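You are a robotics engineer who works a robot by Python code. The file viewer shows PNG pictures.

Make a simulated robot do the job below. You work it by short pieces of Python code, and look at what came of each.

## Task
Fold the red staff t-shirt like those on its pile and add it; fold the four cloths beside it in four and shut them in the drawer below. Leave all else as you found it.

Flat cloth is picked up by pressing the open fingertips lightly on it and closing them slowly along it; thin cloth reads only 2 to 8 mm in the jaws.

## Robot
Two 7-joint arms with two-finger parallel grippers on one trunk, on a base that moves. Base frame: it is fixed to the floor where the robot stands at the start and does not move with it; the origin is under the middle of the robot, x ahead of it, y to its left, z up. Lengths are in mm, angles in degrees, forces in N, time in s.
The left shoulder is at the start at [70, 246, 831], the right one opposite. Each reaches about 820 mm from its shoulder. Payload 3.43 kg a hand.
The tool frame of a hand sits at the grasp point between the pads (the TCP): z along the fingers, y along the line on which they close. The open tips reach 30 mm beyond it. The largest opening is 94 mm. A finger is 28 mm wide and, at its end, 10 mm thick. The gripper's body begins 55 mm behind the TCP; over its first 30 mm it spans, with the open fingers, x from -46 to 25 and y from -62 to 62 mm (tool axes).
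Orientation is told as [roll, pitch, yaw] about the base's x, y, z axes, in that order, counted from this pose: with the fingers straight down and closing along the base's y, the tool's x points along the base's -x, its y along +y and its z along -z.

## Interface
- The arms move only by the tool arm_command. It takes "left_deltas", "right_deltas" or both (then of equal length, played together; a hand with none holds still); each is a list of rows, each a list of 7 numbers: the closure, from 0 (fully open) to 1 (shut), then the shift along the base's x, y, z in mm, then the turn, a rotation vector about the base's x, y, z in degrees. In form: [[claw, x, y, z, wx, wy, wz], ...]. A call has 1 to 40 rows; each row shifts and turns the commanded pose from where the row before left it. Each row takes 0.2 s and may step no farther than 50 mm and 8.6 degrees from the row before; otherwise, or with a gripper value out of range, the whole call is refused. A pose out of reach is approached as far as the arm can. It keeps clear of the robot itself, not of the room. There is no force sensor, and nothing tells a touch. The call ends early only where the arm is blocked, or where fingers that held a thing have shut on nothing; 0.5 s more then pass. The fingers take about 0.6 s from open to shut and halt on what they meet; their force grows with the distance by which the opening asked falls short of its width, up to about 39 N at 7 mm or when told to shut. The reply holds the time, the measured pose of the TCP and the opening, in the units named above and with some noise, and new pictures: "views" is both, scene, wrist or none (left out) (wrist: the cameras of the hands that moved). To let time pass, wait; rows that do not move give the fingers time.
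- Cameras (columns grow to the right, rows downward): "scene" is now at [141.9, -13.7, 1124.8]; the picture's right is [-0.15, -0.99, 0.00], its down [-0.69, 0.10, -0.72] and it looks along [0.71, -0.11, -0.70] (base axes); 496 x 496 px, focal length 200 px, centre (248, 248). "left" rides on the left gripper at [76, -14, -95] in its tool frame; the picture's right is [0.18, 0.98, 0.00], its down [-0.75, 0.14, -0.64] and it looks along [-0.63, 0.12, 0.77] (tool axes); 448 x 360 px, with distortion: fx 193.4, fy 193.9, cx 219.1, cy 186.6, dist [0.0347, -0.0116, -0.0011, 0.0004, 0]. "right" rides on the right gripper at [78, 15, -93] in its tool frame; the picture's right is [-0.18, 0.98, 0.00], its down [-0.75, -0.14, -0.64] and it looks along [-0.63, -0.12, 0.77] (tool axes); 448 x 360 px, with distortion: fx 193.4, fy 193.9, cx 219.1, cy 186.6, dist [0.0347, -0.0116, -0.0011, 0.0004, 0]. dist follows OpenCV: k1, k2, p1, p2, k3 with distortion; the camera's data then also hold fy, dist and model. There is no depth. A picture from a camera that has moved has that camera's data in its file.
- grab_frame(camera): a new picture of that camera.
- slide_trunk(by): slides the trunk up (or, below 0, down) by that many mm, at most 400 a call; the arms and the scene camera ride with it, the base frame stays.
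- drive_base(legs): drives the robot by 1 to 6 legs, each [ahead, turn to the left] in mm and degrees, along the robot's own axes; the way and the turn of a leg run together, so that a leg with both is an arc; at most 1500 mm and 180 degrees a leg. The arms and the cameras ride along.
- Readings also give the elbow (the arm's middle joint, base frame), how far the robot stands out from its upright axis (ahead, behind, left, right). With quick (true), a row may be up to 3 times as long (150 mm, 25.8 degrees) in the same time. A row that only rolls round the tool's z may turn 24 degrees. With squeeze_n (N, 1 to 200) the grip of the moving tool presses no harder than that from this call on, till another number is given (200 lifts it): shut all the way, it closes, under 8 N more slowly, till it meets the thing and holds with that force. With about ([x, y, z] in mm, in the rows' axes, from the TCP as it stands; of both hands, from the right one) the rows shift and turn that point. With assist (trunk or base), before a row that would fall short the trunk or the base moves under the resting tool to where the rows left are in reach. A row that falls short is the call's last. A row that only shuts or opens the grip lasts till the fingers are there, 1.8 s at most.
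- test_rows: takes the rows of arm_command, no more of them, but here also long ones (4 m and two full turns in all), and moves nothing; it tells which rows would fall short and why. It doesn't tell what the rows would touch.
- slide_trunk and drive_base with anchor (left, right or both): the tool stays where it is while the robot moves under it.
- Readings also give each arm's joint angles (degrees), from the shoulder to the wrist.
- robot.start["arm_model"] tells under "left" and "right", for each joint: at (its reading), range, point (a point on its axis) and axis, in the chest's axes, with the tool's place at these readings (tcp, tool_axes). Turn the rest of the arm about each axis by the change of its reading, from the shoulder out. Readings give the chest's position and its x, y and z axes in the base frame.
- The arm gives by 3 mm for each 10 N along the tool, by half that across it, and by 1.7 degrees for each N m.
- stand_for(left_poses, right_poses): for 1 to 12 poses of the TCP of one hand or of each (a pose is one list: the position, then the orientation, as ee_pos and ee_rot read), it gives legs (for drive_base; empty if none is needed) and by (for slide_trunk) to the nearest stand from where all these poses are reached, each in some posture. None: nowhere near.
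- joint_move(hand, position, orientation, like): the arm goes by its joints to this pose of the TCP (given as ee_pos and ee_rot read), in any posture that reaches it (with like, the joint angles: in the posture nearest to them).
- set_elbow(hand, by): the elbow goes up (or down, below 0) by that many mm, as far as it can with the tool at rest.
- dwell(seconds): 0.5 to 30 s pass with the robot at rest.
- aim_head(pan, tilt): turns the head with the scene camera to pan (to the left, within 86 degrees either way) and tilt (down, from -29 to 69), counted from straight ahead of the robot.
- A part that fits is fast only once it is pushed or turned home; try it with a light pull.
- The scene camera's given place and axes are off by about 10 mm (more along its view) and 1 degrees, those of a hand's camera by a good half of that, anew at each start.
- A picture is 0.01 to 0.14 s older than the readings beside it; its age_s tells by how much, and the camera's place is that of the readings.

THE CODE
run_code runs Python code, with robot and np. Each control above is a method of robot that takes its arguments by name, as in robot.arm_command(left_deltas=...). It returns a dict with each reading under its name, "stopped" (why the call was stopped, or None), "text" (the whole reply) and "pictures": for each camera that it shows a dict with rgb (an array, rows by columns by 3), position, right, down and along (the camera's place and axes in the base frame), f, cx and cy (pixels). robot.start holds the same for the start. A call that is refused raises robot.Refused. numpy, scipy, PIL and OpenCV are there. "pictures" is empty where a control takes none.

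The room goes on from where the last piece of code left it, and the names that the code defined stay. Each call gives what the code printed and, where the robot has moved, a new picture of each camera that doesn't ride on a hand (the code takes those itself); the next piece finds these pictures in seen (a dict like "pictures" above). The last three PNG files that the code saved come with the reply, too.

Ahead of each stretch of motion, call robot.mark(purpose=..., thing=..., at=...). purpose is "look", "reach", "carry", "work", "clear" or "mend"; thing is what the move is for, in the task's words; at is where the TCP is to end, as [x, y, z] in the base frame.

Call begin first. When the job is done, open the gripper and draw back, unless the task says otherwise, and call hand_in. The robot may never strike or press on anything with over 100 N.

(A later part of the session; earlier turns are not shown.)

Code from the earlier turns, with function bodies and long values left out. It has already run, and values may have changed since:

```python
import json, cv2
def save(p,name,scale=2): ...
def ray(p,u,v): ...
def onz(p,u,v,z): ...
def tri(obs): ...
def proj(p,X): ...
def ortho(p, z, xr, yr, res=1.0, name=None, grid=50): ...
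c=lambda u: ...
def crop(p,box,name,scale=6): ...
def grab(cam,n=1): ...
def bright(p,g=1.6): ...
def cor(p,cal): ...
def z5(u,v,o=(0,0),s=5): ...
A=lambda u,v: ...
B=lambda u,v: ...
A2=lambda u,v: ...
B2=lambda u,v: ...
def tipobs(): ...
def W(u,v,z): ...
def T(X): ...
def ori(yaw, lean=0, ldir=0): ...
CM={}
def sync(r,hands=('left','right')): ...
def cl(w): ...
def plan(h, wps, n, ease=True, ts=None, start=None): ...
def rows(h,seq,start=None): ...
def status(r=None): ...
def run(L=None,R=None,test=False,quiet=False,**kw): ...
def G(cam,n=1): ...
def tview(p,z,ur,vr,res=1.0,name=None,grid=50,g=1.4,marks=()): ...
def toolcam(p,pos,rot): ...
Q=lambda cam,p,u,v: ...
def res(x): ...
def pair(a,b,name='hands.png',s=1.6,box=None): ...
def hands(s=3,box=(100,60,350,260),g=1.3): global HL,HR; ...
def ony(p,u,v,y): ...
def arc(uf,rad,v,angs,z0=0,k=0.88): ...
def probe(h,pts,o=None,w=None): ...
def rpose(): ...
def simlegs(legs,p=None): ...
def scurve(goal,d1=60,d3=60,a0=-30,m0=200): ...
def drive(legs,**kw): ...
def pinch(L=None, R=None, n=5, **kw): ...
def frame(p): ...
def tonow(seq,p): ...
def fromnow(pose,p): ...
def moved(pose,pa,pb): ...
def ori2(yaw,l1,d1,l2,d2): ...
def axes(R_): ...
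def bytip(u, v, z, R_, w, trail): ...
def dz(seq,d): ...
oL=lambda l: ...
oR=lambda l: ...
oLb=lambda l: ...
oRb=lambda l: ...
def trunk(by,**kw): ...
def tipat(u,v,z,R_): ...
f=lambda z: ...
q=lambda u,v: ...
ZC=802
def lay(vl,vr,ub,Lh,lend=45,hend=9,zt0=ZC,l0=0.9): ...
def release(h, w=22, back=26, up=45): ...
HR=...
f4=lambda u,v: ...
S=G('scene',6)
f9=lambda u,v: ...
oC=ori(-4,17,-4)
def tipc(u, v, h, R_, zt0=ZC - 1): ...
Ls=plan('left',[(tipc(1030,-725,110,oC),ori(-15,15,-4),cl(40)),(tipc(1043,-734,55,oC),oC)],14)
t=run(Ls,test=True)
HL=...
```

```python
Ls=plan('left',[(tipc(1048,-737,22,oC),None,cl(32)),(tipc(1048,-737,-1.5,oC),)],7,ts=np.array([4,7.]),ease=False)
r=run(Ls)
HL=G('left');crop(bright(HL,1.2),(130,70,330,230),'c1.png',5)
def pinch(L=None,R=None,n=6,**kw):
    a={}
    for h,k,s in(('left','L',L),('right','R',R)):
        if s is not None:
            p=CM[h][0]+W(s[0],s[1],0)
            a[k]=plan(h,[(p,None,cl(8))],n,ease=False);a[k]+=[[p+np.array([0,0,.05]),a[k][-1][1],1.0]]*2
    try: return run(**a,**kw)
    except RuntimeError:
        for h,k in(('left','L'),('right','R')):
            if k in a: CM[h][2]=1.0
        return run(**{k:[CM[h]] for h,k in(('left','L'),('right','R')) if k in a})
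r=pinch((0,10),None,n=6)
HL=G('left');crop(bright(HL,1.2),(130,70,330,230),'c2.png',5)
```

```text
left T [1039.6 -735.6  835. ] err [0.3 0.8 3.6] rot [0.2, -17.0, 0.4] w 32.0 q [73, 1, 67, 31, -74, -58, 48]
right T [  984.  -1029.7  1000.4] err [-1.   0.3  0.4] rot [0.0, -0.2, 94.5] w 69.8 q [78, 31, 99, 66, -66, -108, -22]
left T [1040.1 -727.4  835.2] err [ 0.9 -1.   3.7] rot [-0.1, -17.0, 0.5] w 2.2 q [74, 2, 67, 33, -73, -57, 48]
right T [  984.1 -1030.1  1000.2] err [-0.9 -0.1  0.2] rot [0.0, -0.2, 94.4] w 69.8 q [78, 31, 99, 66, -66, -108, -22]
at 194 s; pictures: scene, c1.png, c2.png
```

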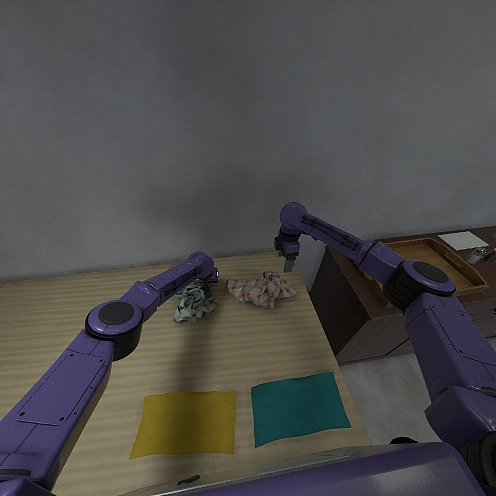

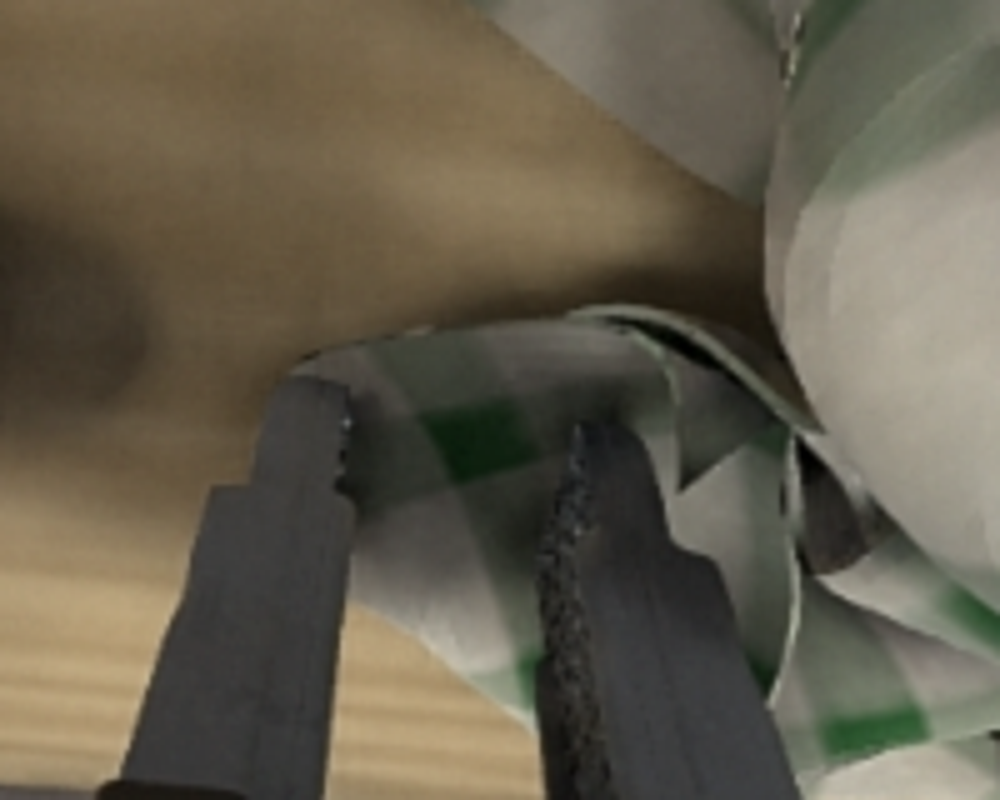

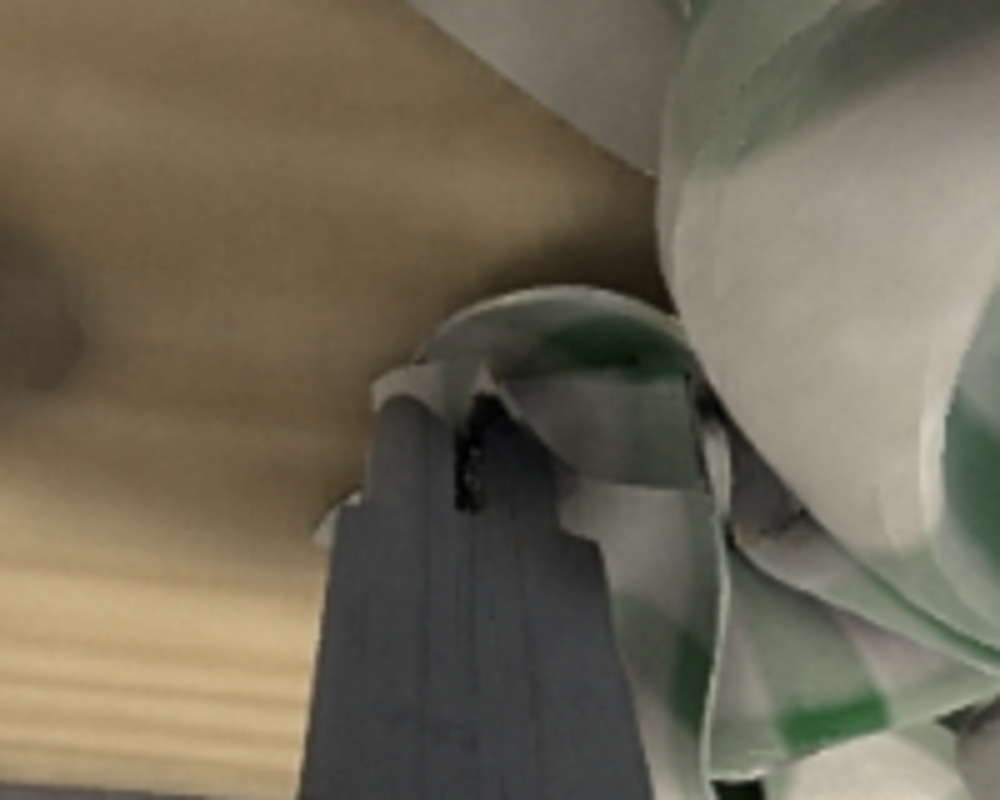

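```python
robot.mark(purpose="reach",thing="green checked cloth: second corner",at=W(950,-748,832).round().tolist())
oB=ori(31,11,31)
Ls=plan('left',[(W(1038,-722,900),),(W(1020,-660,975),),(W(1000,-570,1000),ori(-15,14,-15))],16)
Rs=plan('right',[(W(960,-930,985),ori(65,6,31)),(tipc(962,-765,105,oB),oB,cl(40))],16)
t=run(Ls,Rs,test=True)
if 'every row' in t['text']:
    r=run(Ls,Rs)
    HR=G('right',3);save(HR,'right.png',2.8)
    S=G('scene',3);crop(bright(S,1.7),(130,230,290,350),'c1.png',8)
    tview(HR,ZC+8,(840,1100),(-840,-580),0.28,'o1.png',50,g=1.2)
```

```text
every row is in reach
left T [1000.2 -568.1  998.9] err [ 0.2  1.9 -1.1] rot [-0.1, -13.9, -10.2] w 2.2 q [95, 43, 72, 78, -68, -75, 42]
right T [ 956.8 -766.6  937.4] err [-0.3  1.3 -0.1] rot [-0.1, -10.7, 35.6] w 41.0 q [76, 0, 90, 55, -81, -85, 50]
at 198 s; pictures: scene, right.png, c1.png, o1.png
```

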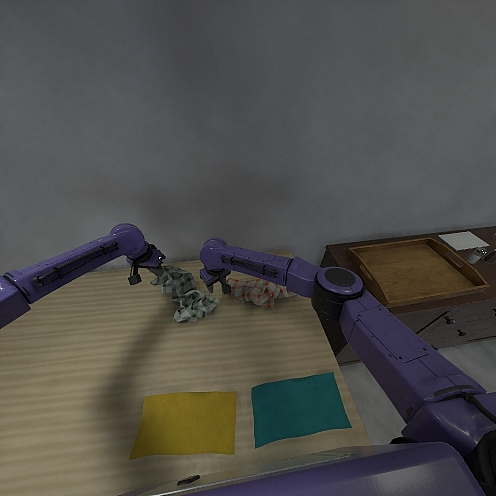

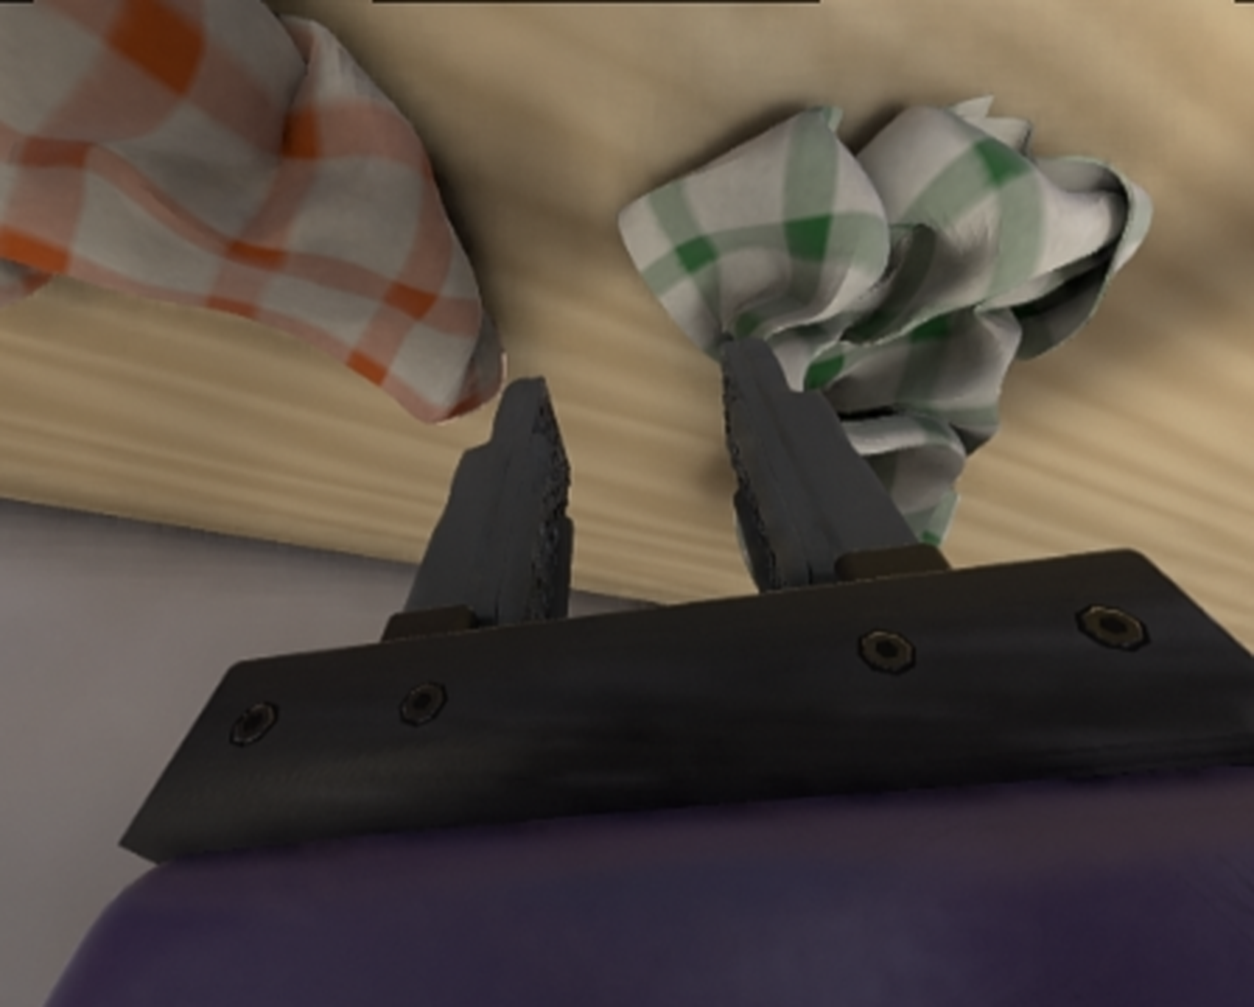

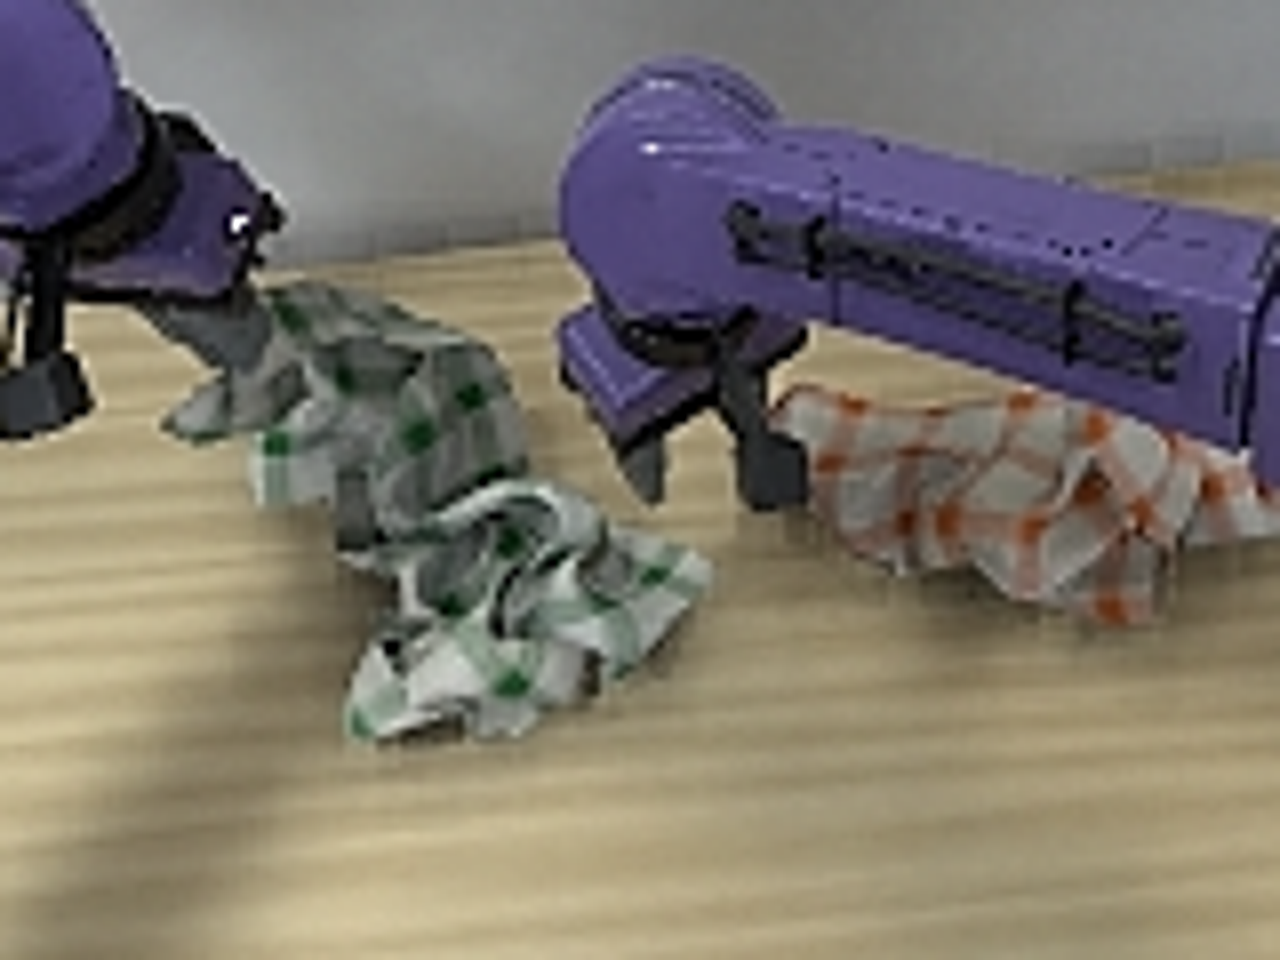

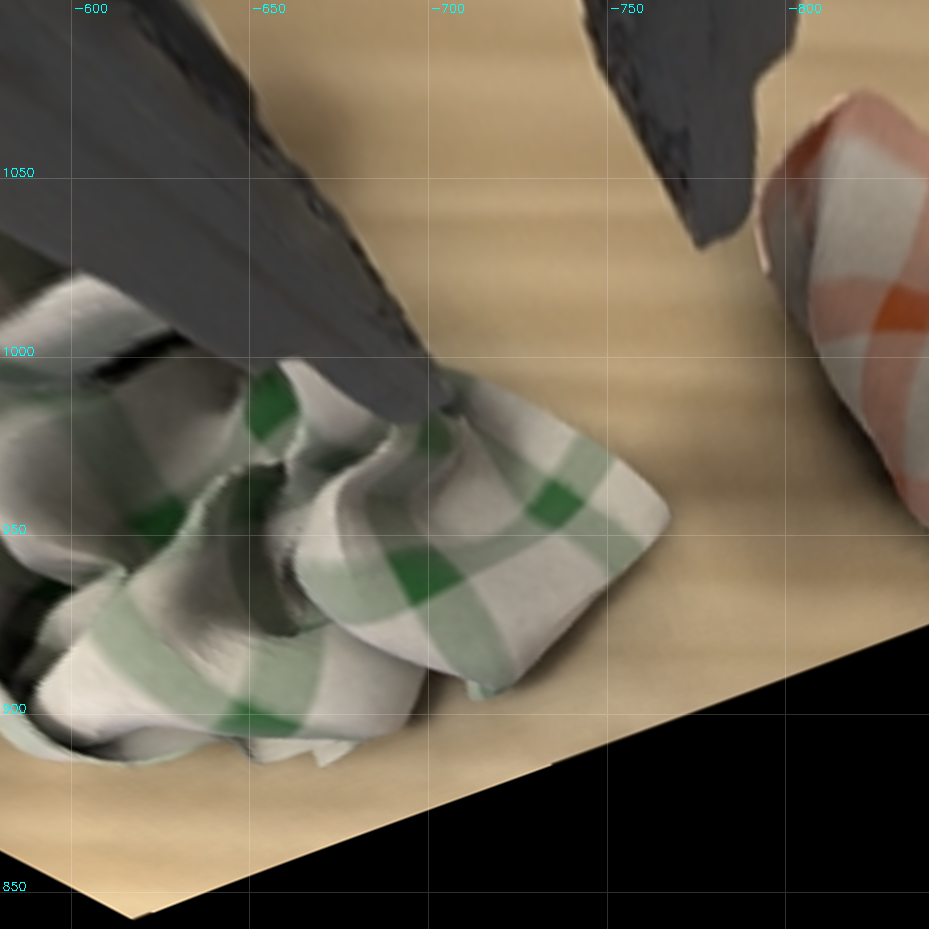

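```python
HR=G('right',5);HL=G('left',3)
crop(bright(HR,1.3),(205,20,335,140),'c1.png',9)
save(bright(HL,1.2),'left.png',2.8)
```

```text
at 198 s; pictures: c1.png, left.png
```

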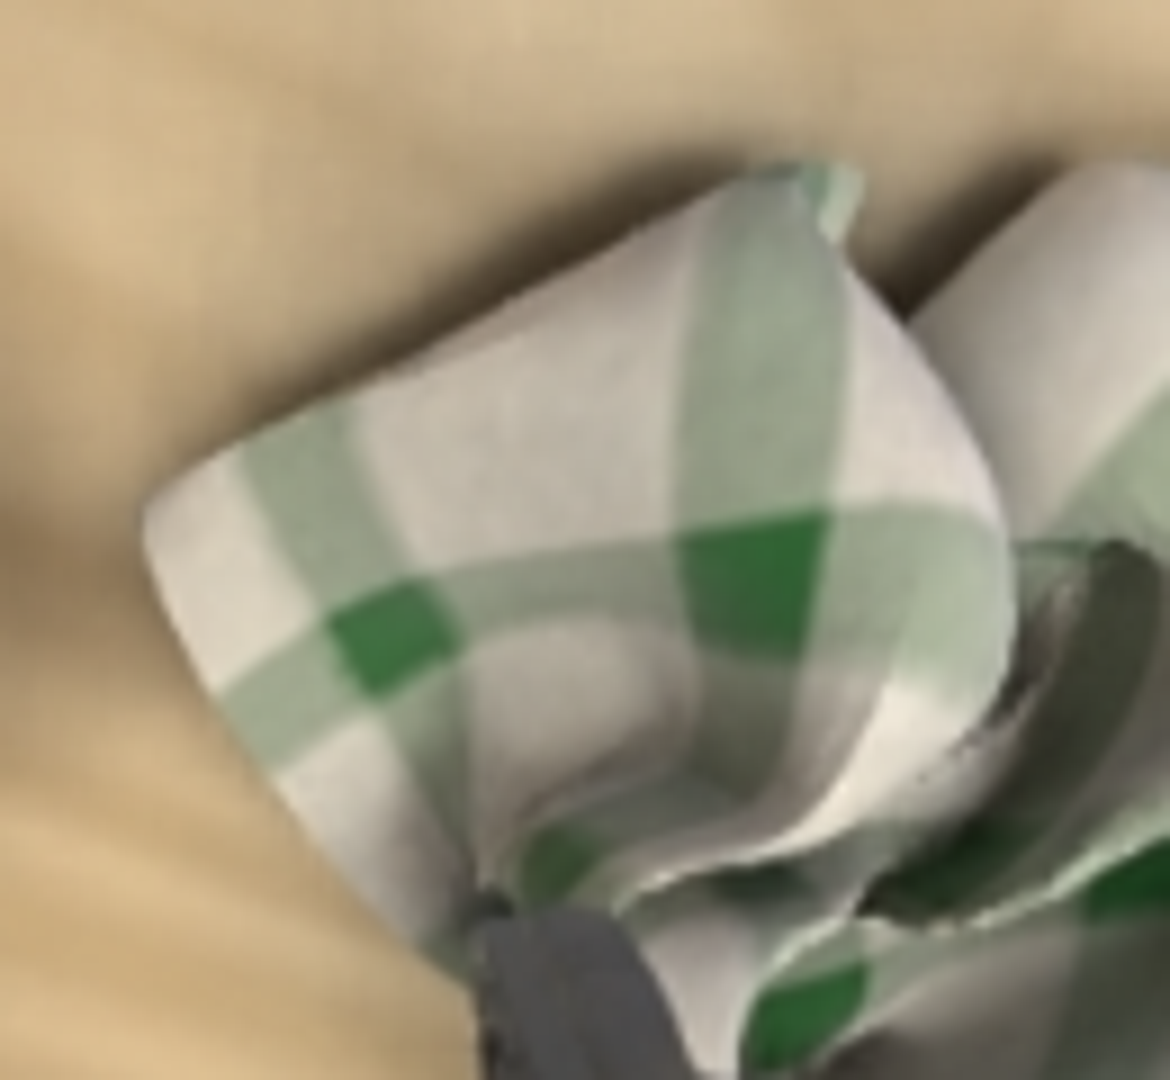

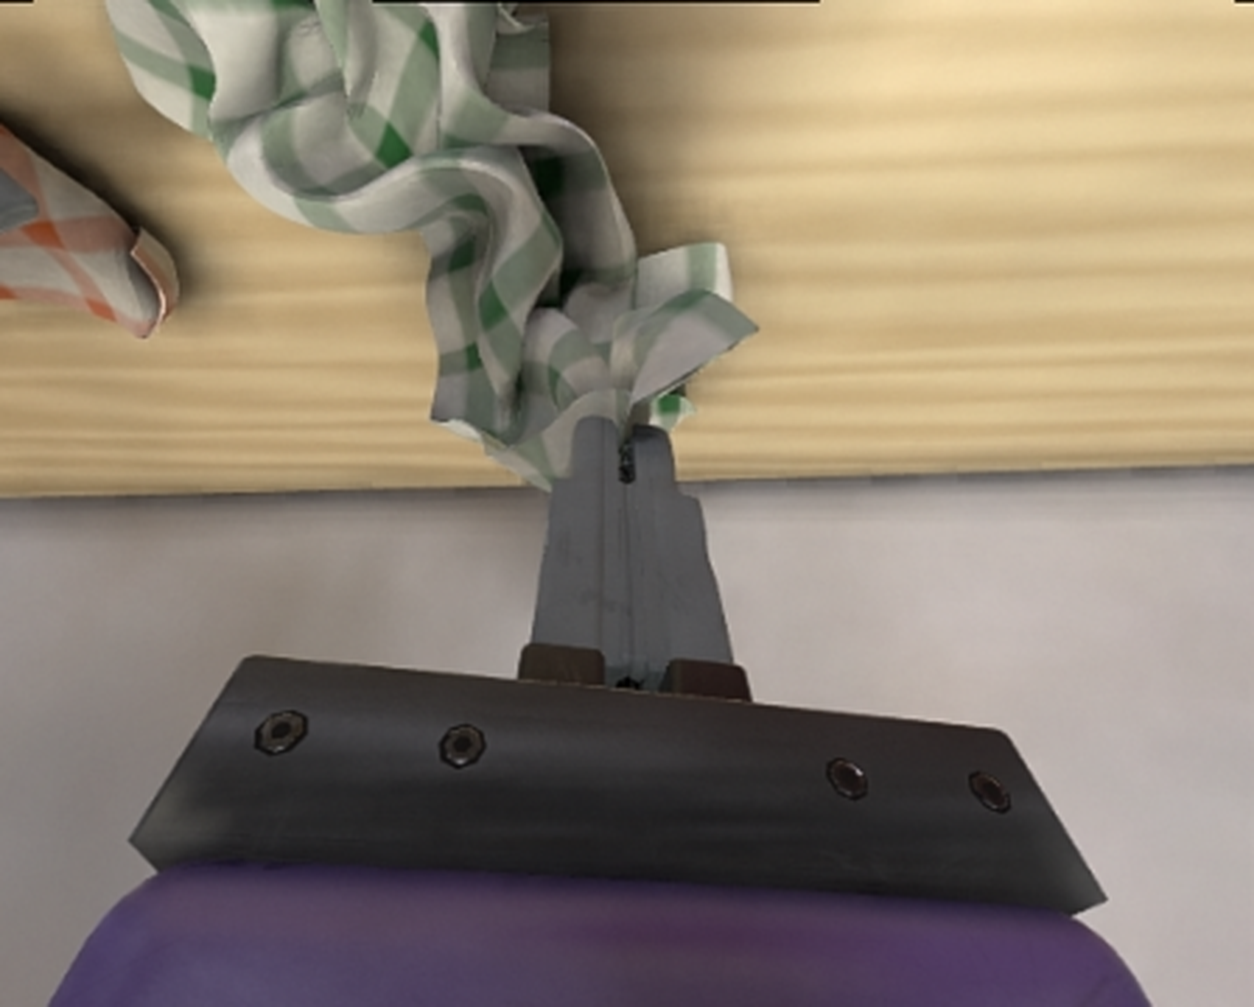

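```python
robot.mark(purpose="work",thing="green checked cloth: shake out and spread",at=W(880,-620,1420).round().tolist())
Ls=plan('left',[(W(975,-590,1130),ori(-20,30,-20)),(W(930,-610,1290),ori(-25,52,-25)),(W(880,-620,1420),ori(-30,65,-30))],22)
Rs=plan('right',[(W(900,-820,990),ori(45,30,45)),(W(800,-820,1030),ori(60,70,60),cl(60))],18)
t=run(Ls,Rs,test=True)
if 'every row' in t['text']:
    r=run(Ls,Rs)
    HR=G('right',2);save(HR,'right.png',2.8)
    S=G('scene',3);crop(bright(S,1.7),(90,100,290,340),'c1.png',5)
```

```text
every row is in reach
left T [ 880.  -619.2 1419.9] err [ 0.   0.8 -0.1] rot [0.2, -64.8, -25.5] w 2.2 q [127, 69, 94, 115, -67, -68, 44]
right T [ 799.8 -818.9 1029.1] err [-0.2  1.1 -0.9] rot [-0.8, -69.8, 64.9] w 59.5 q [49, 54, 102, 128, -150, -25, 43]
at 204 s; pictures: scene, right.png, c1.png
```

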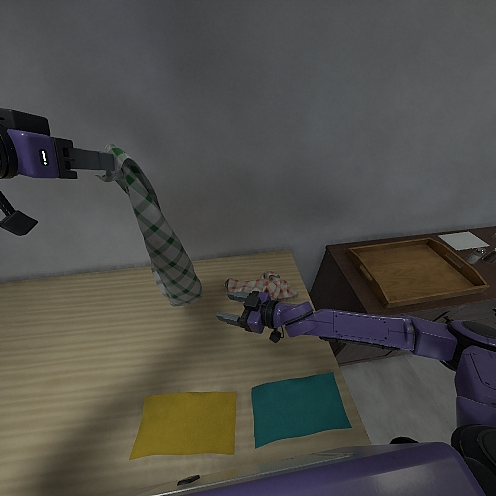

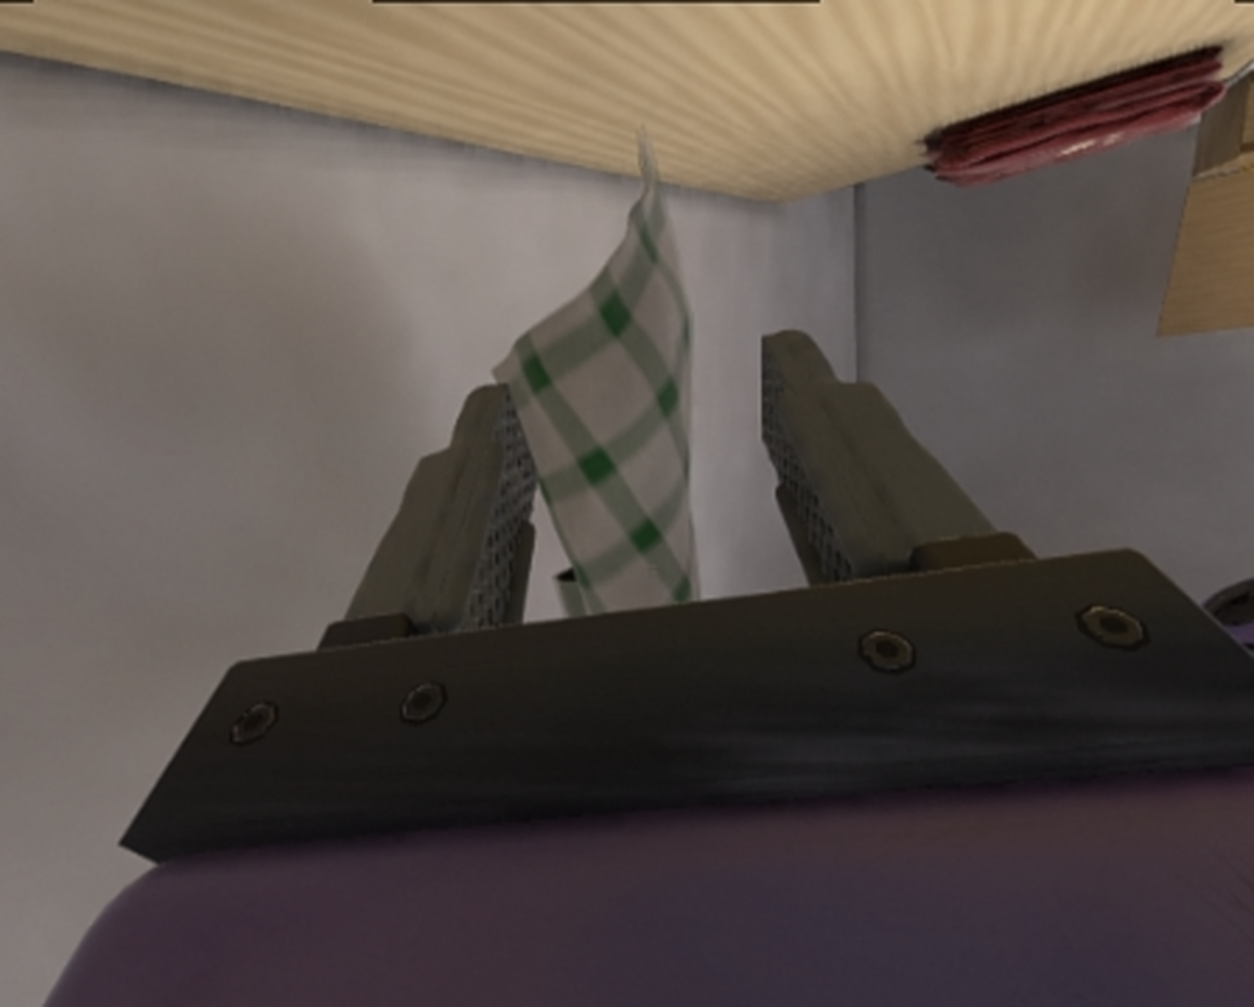

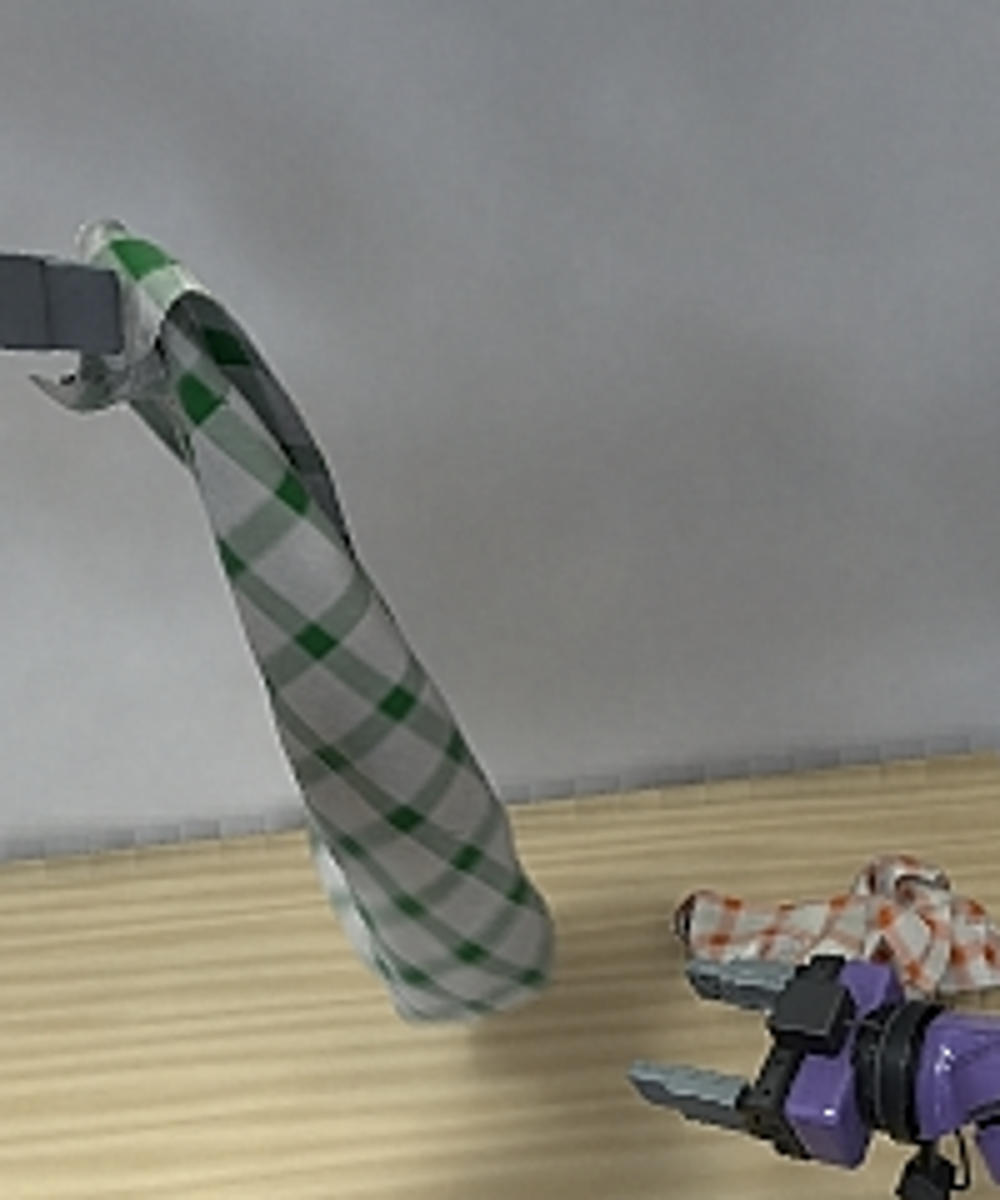

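```python
HR=G('right',1);HL=G('left',1);S=G('scene',1)
pair(bright(HL,1.3),bright(HR,1.3),s=1.6)
crop(bright(S,1.8),(130,220,230,320),'c1.png',10)
ax=T(CM['left'][0]+30*axes(CM['left'][1])[:,2]);print('axis',ax.round())
for n,uv in dict(corner=(495,372),bottom=(642,127)).items():
    o,d=ray(HR,*z5(*uv,s=2.8))
    print(n,[T(o+d*t).round().tolist() for t in(260,300,340,380)])
```

```text
axis [ 904. -634. 1407.]
corner [[927.0, -732.0, 1008.0], [956.0, -705.0, 1010.0], [985.0, -677.0, 1011.0], [1014.0, -650.0, 1013.0]]
bottom [[860.0, -692.0, 931.0], [878.0, -658.0, 920.0], [897.0, -624.0, 910.0], [915.0, -590.0, 899.0]]
at 206 s; pictures: hands.png, c1.png
```

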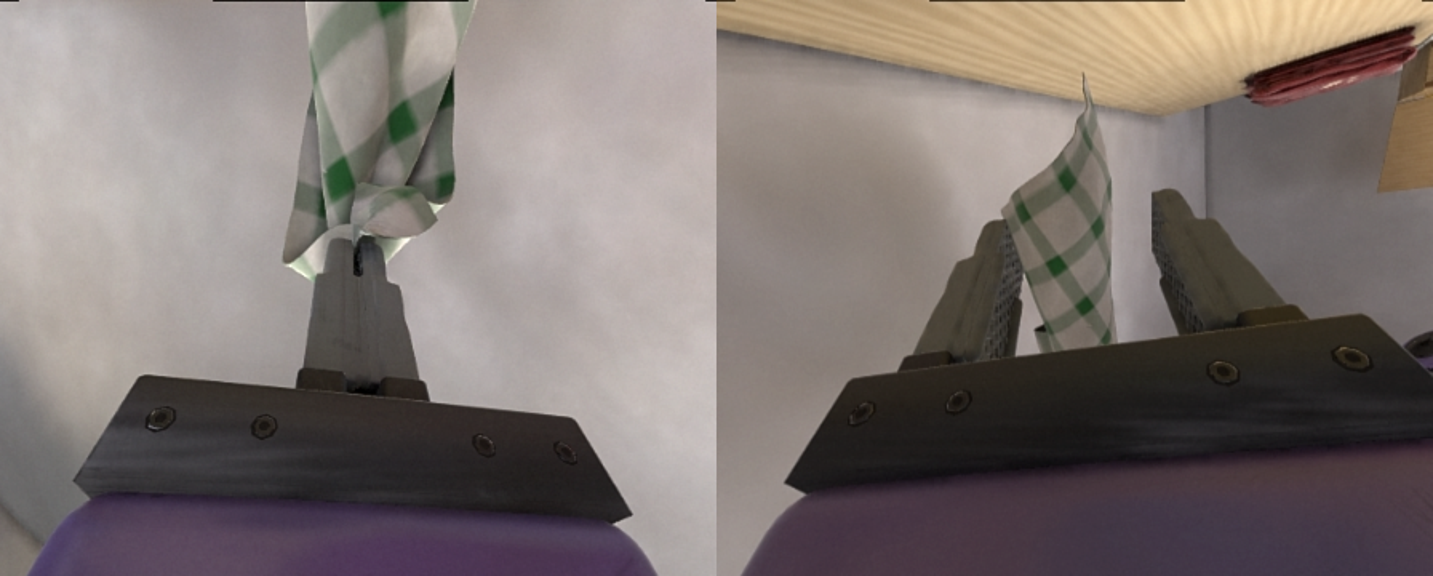

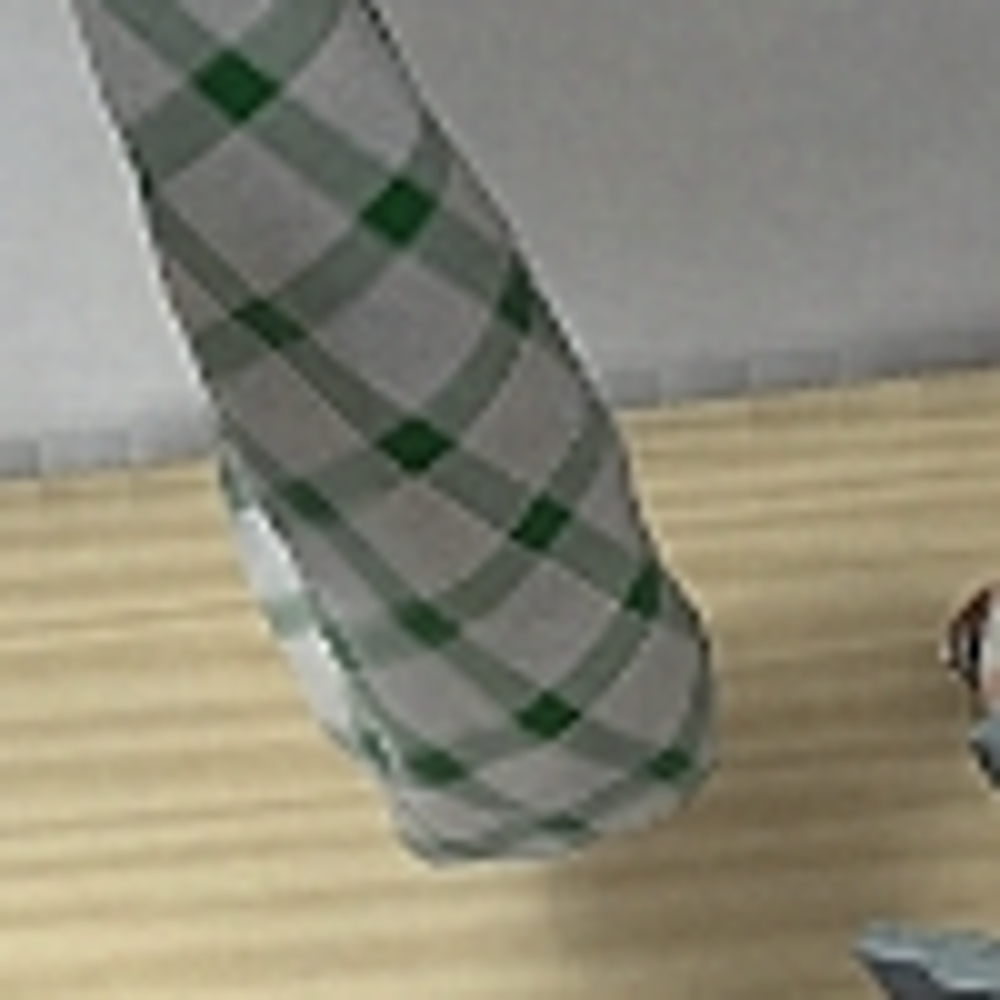

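```python
def hang(u,v,z,d,lean,yaw=None):
    R_=ori(d if yaw is None else yaw,lean,d);return (W(u,v,z)-30*axes(R_)[:,2],R_)
Ls=plan('left',[hang(860,-620,1380,-85,55),hang(820,-610,1350,-145,42)],26)
Rs=plan('right',[(W(760,-850,1000),ori(65,68,65))],10)
t=run(Ls,Rs,test=True)
if 'every row' in t['text']:
    r=run(Ls,Rs)
    S=G('scene',3)
    HR=G('right',1);save(bright(HR,1.3),'right.png',2.8)
    S=G('scene',1);crop(bright(S,1.8),(60,140,260,380),'c1.png',5)
```

```text
every row is in reach
left T [ 837.3 -594.6 1375.5] err [0.9 3.9 3.2] rot [2.0, -42.3, -136.1] w 2.2 q [147, 26, 29, 62, 76, -163, -44]
right T [ 759.8 -849.8  999.6] err [-0.2  0.2 -0.4] rot [-0.4, -68.3, 69.7] w 59.5 q [48, 62, 97, 131, -146, -15, 30]
at 213 s; pictures: scene, right.png, c1.png
```

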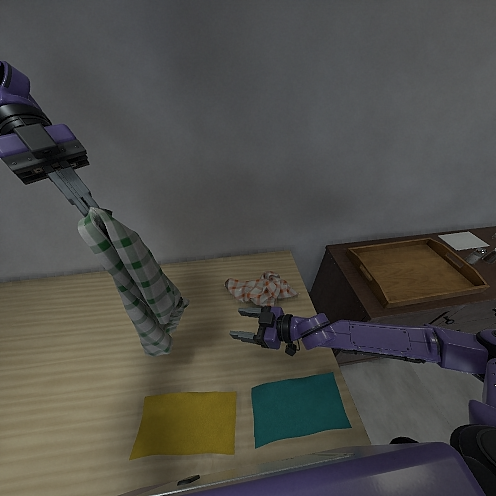

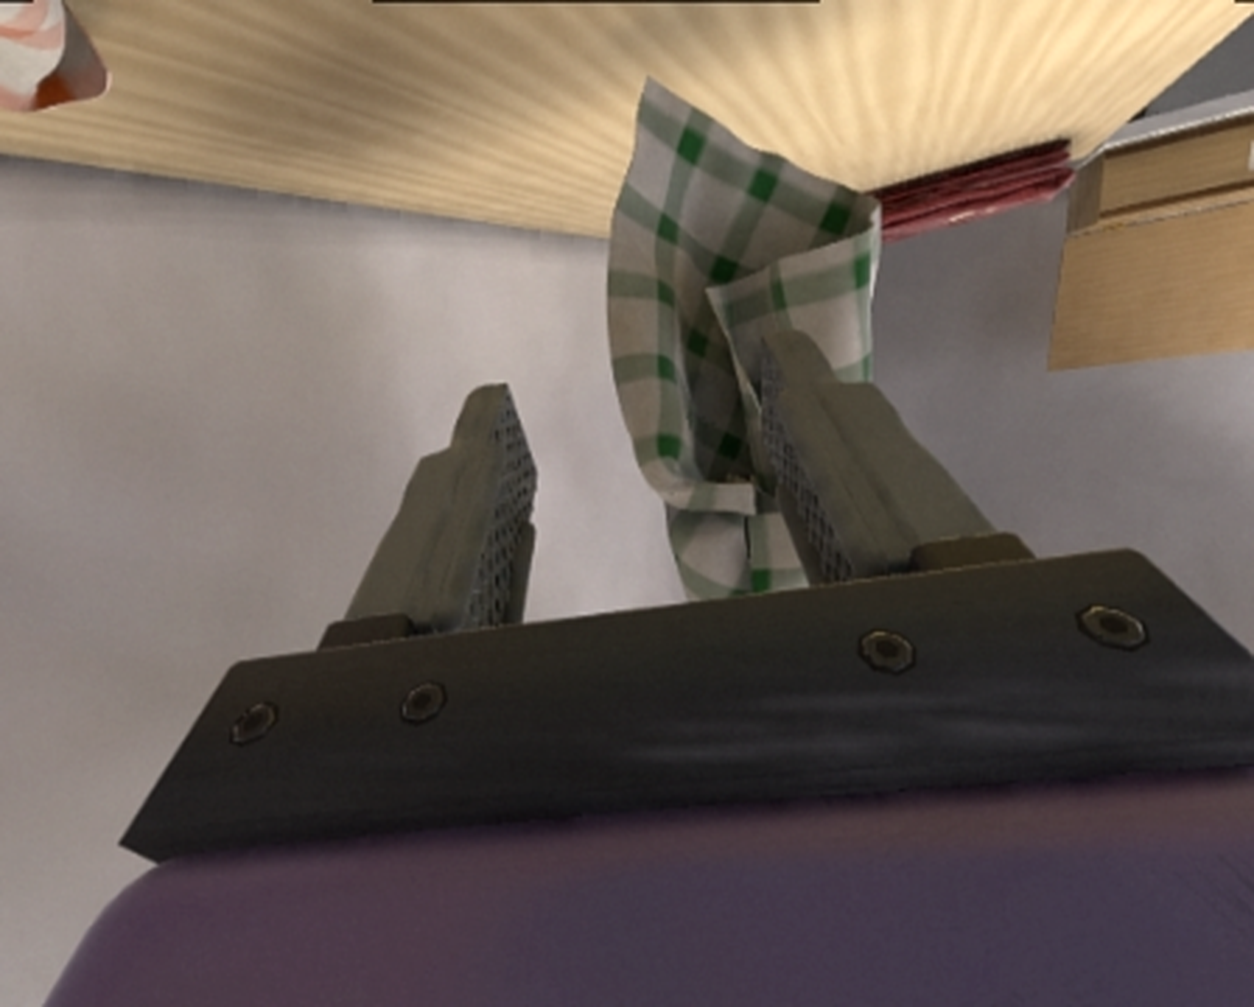

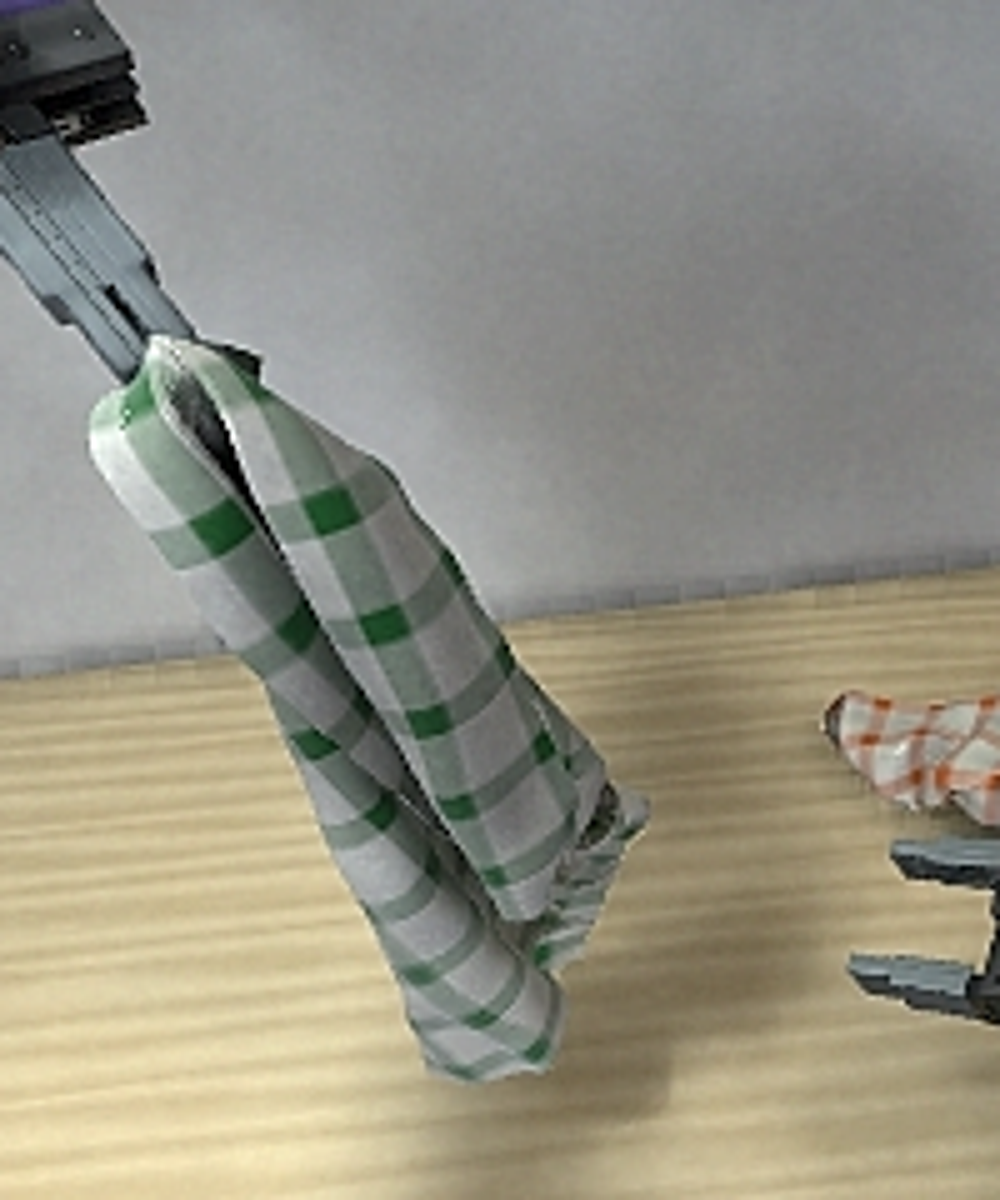

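```python
HR=G('right',3);S=G('scene',3)
crop(bright(HR,1.7),(200,15,330,225),'c1.png',6)
crop(bright(S,1.8),(130,280,200,365),'c2.png',13)
```

```text
at 215 s; pictures: c1.png, c2.png
```

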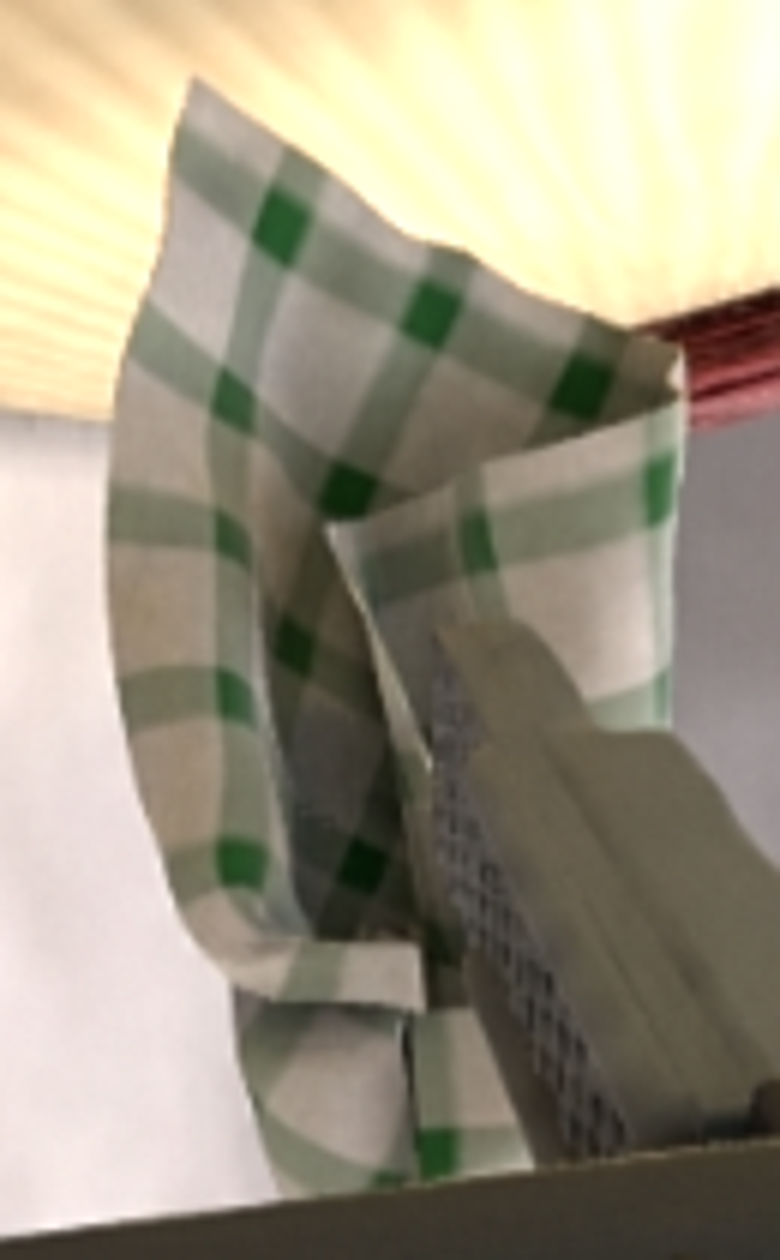

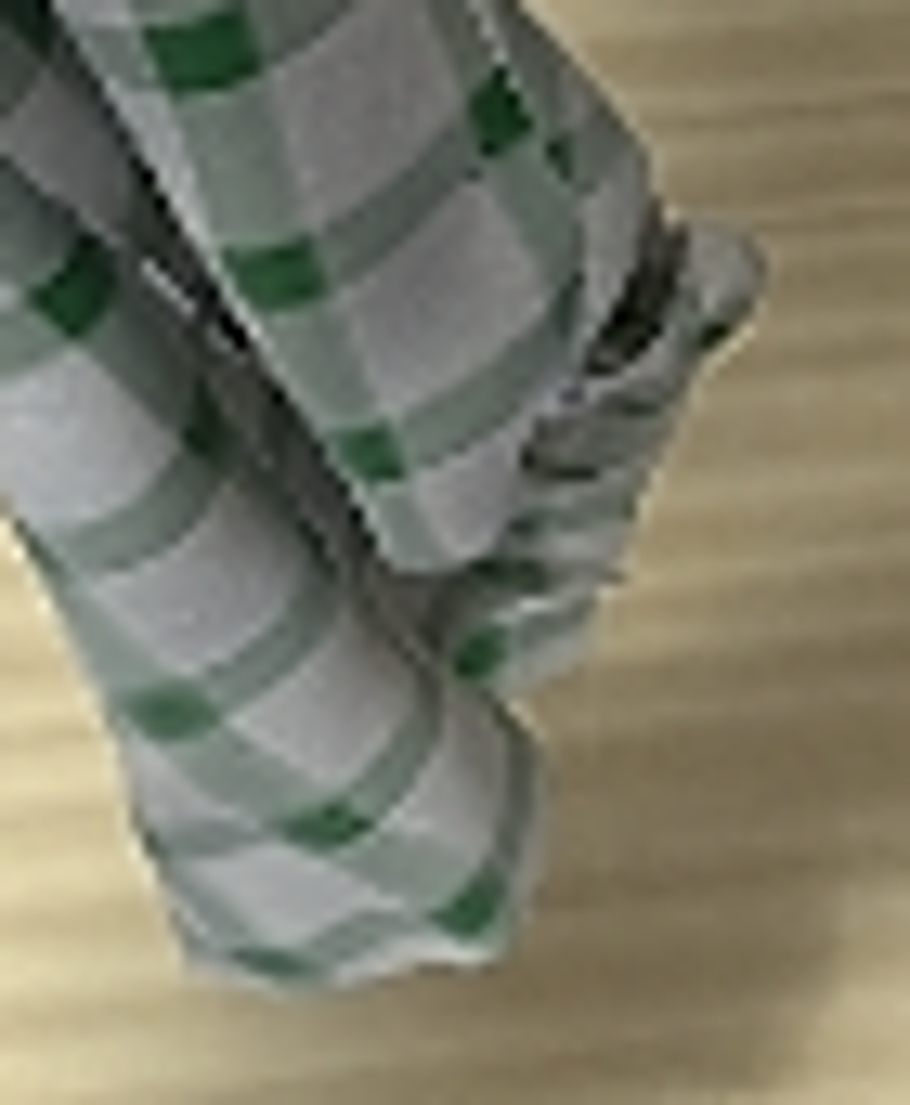

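```python
fr=lambda u,v:z5(u,v,(200,15),6);fs=lambda u,v:z5(u,v,(130,280),13)
Rp=dict(bottom=(195,75),sq_b=(280,225),sq_b2=(430,310),sq_b3=(585,385),E=(330,525),sqE=(478,540),sqE2=(655,485),D=(422,975),Dstripe=(315,975),sq5=(240,862))
Sp=dict(a=(765,265),b=(712,338),c=(625,578),d=(480,655),e=(470,905),f=(325,825),g=(590,640),h=(400,570),i=(365,452),j=(560,155),k=(270,962),l=(165,712))
for n,a in Rp.items():
    out=[]
    for m,b in Sp.items():
        X,e=tri([(HR,)+fr(*a),(S,)+fs(*b)]);out.append((e[0],m,T(X).round().tolist()))
    print(n,sorted(out)[:3])
crop(bright(S,1.8),(130,280,200,365),'c2.png',13)
im=cv2.imread('c2.png')
for n,colr in(('E',(0,0,255)),('D',(255,0,0)),('sqE',(0,255,255)),('bottom',(255,0,255))):
    o,d=ray(HR,*fr(*Rp[n]))
    for t_ in range(200,460,20):
        uv=proj(S,o+d*t_)[0][0];pt=(int((uv[0]+.5-130)*13),int((uv[1]+.5-280)*13));cv2.circle(im,pt,3,colr,-1);cv2.putText(im,str(t_),pt,0,0.45,colr,1)
cv2.imwrite('c2.png',im)
```

```text
bottom [(1.2, 'd', [860.0, -572.0, 826.0]), (2.0, 'g', [849.0, -606.0, 840.0]), (8.8, 'h', [882.0, -541.0, 817.0])]
sq_b [(0.3, 'd', [836.0, -588.0, 873.0]), (3.2, 'g', [828.0, -618.0, 882.0]), (9.8, 'h', [854.0, -561.0, 869.0])]
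sq_b2 [(4.9, 'l', [818.0, -519.0, 892.0]), (7.3, 'f', [795.0, -565.0, 897.0]), (11.9, 'd', [805.0, -601.0, 910.0])]
sq_b3 [(3.0, 'e', [752.0, -614.0, 933.0]), (6.0, 'f', [766.0, -579.0, 932.0]), (7.7, 'k', [754.0, -570.0, 927.0])]
E [(0.4, 'c', [810.0, -647.0, 954.0]), (2.5, 'h', [825.0, -593.0, 949.0]), (6.8, 'g', [805.0, -641.0, 951.0])]
sqE [(2.6, 'l', [794.0, -550.0, 960.0]), (5.1, 'd', [786.0, -620.0, 965.0]), (7.3, 'g', [782.0, -644.0, 966.0])]
sqE2 [(0.4, 'e', [739.0, -623.0, 959.0]), (4.5, 'k', [739.0, -582.0, 956.0]), (8.4, 'f', [751.0, -591.0, 961.0])]
D [(8.6, 'i', [794.0, -631.0, 1071.0]), (10.1, 'b', [794.0, -689.0, 1062.0]), (13.6, 'c', [774.0, -680.0, 1053.0])]
Dstripe [(0.7, 'b', [810.0, -690.0, 1055.0]), (7.8, 'a', [815.0, -698.0, 1057.0]), (11.2, 'j', [835.0, -656.0, 1073.0])]
sq5 [(1.6, 'b', [828.0, -683.0, 1027.0]), (7.4, 'a', [833.0, -691.0, 1030.0]), (10.9, 'j', [858.0, -645.0, 1041.0])]
at 215 s; pictures: c2.png
```

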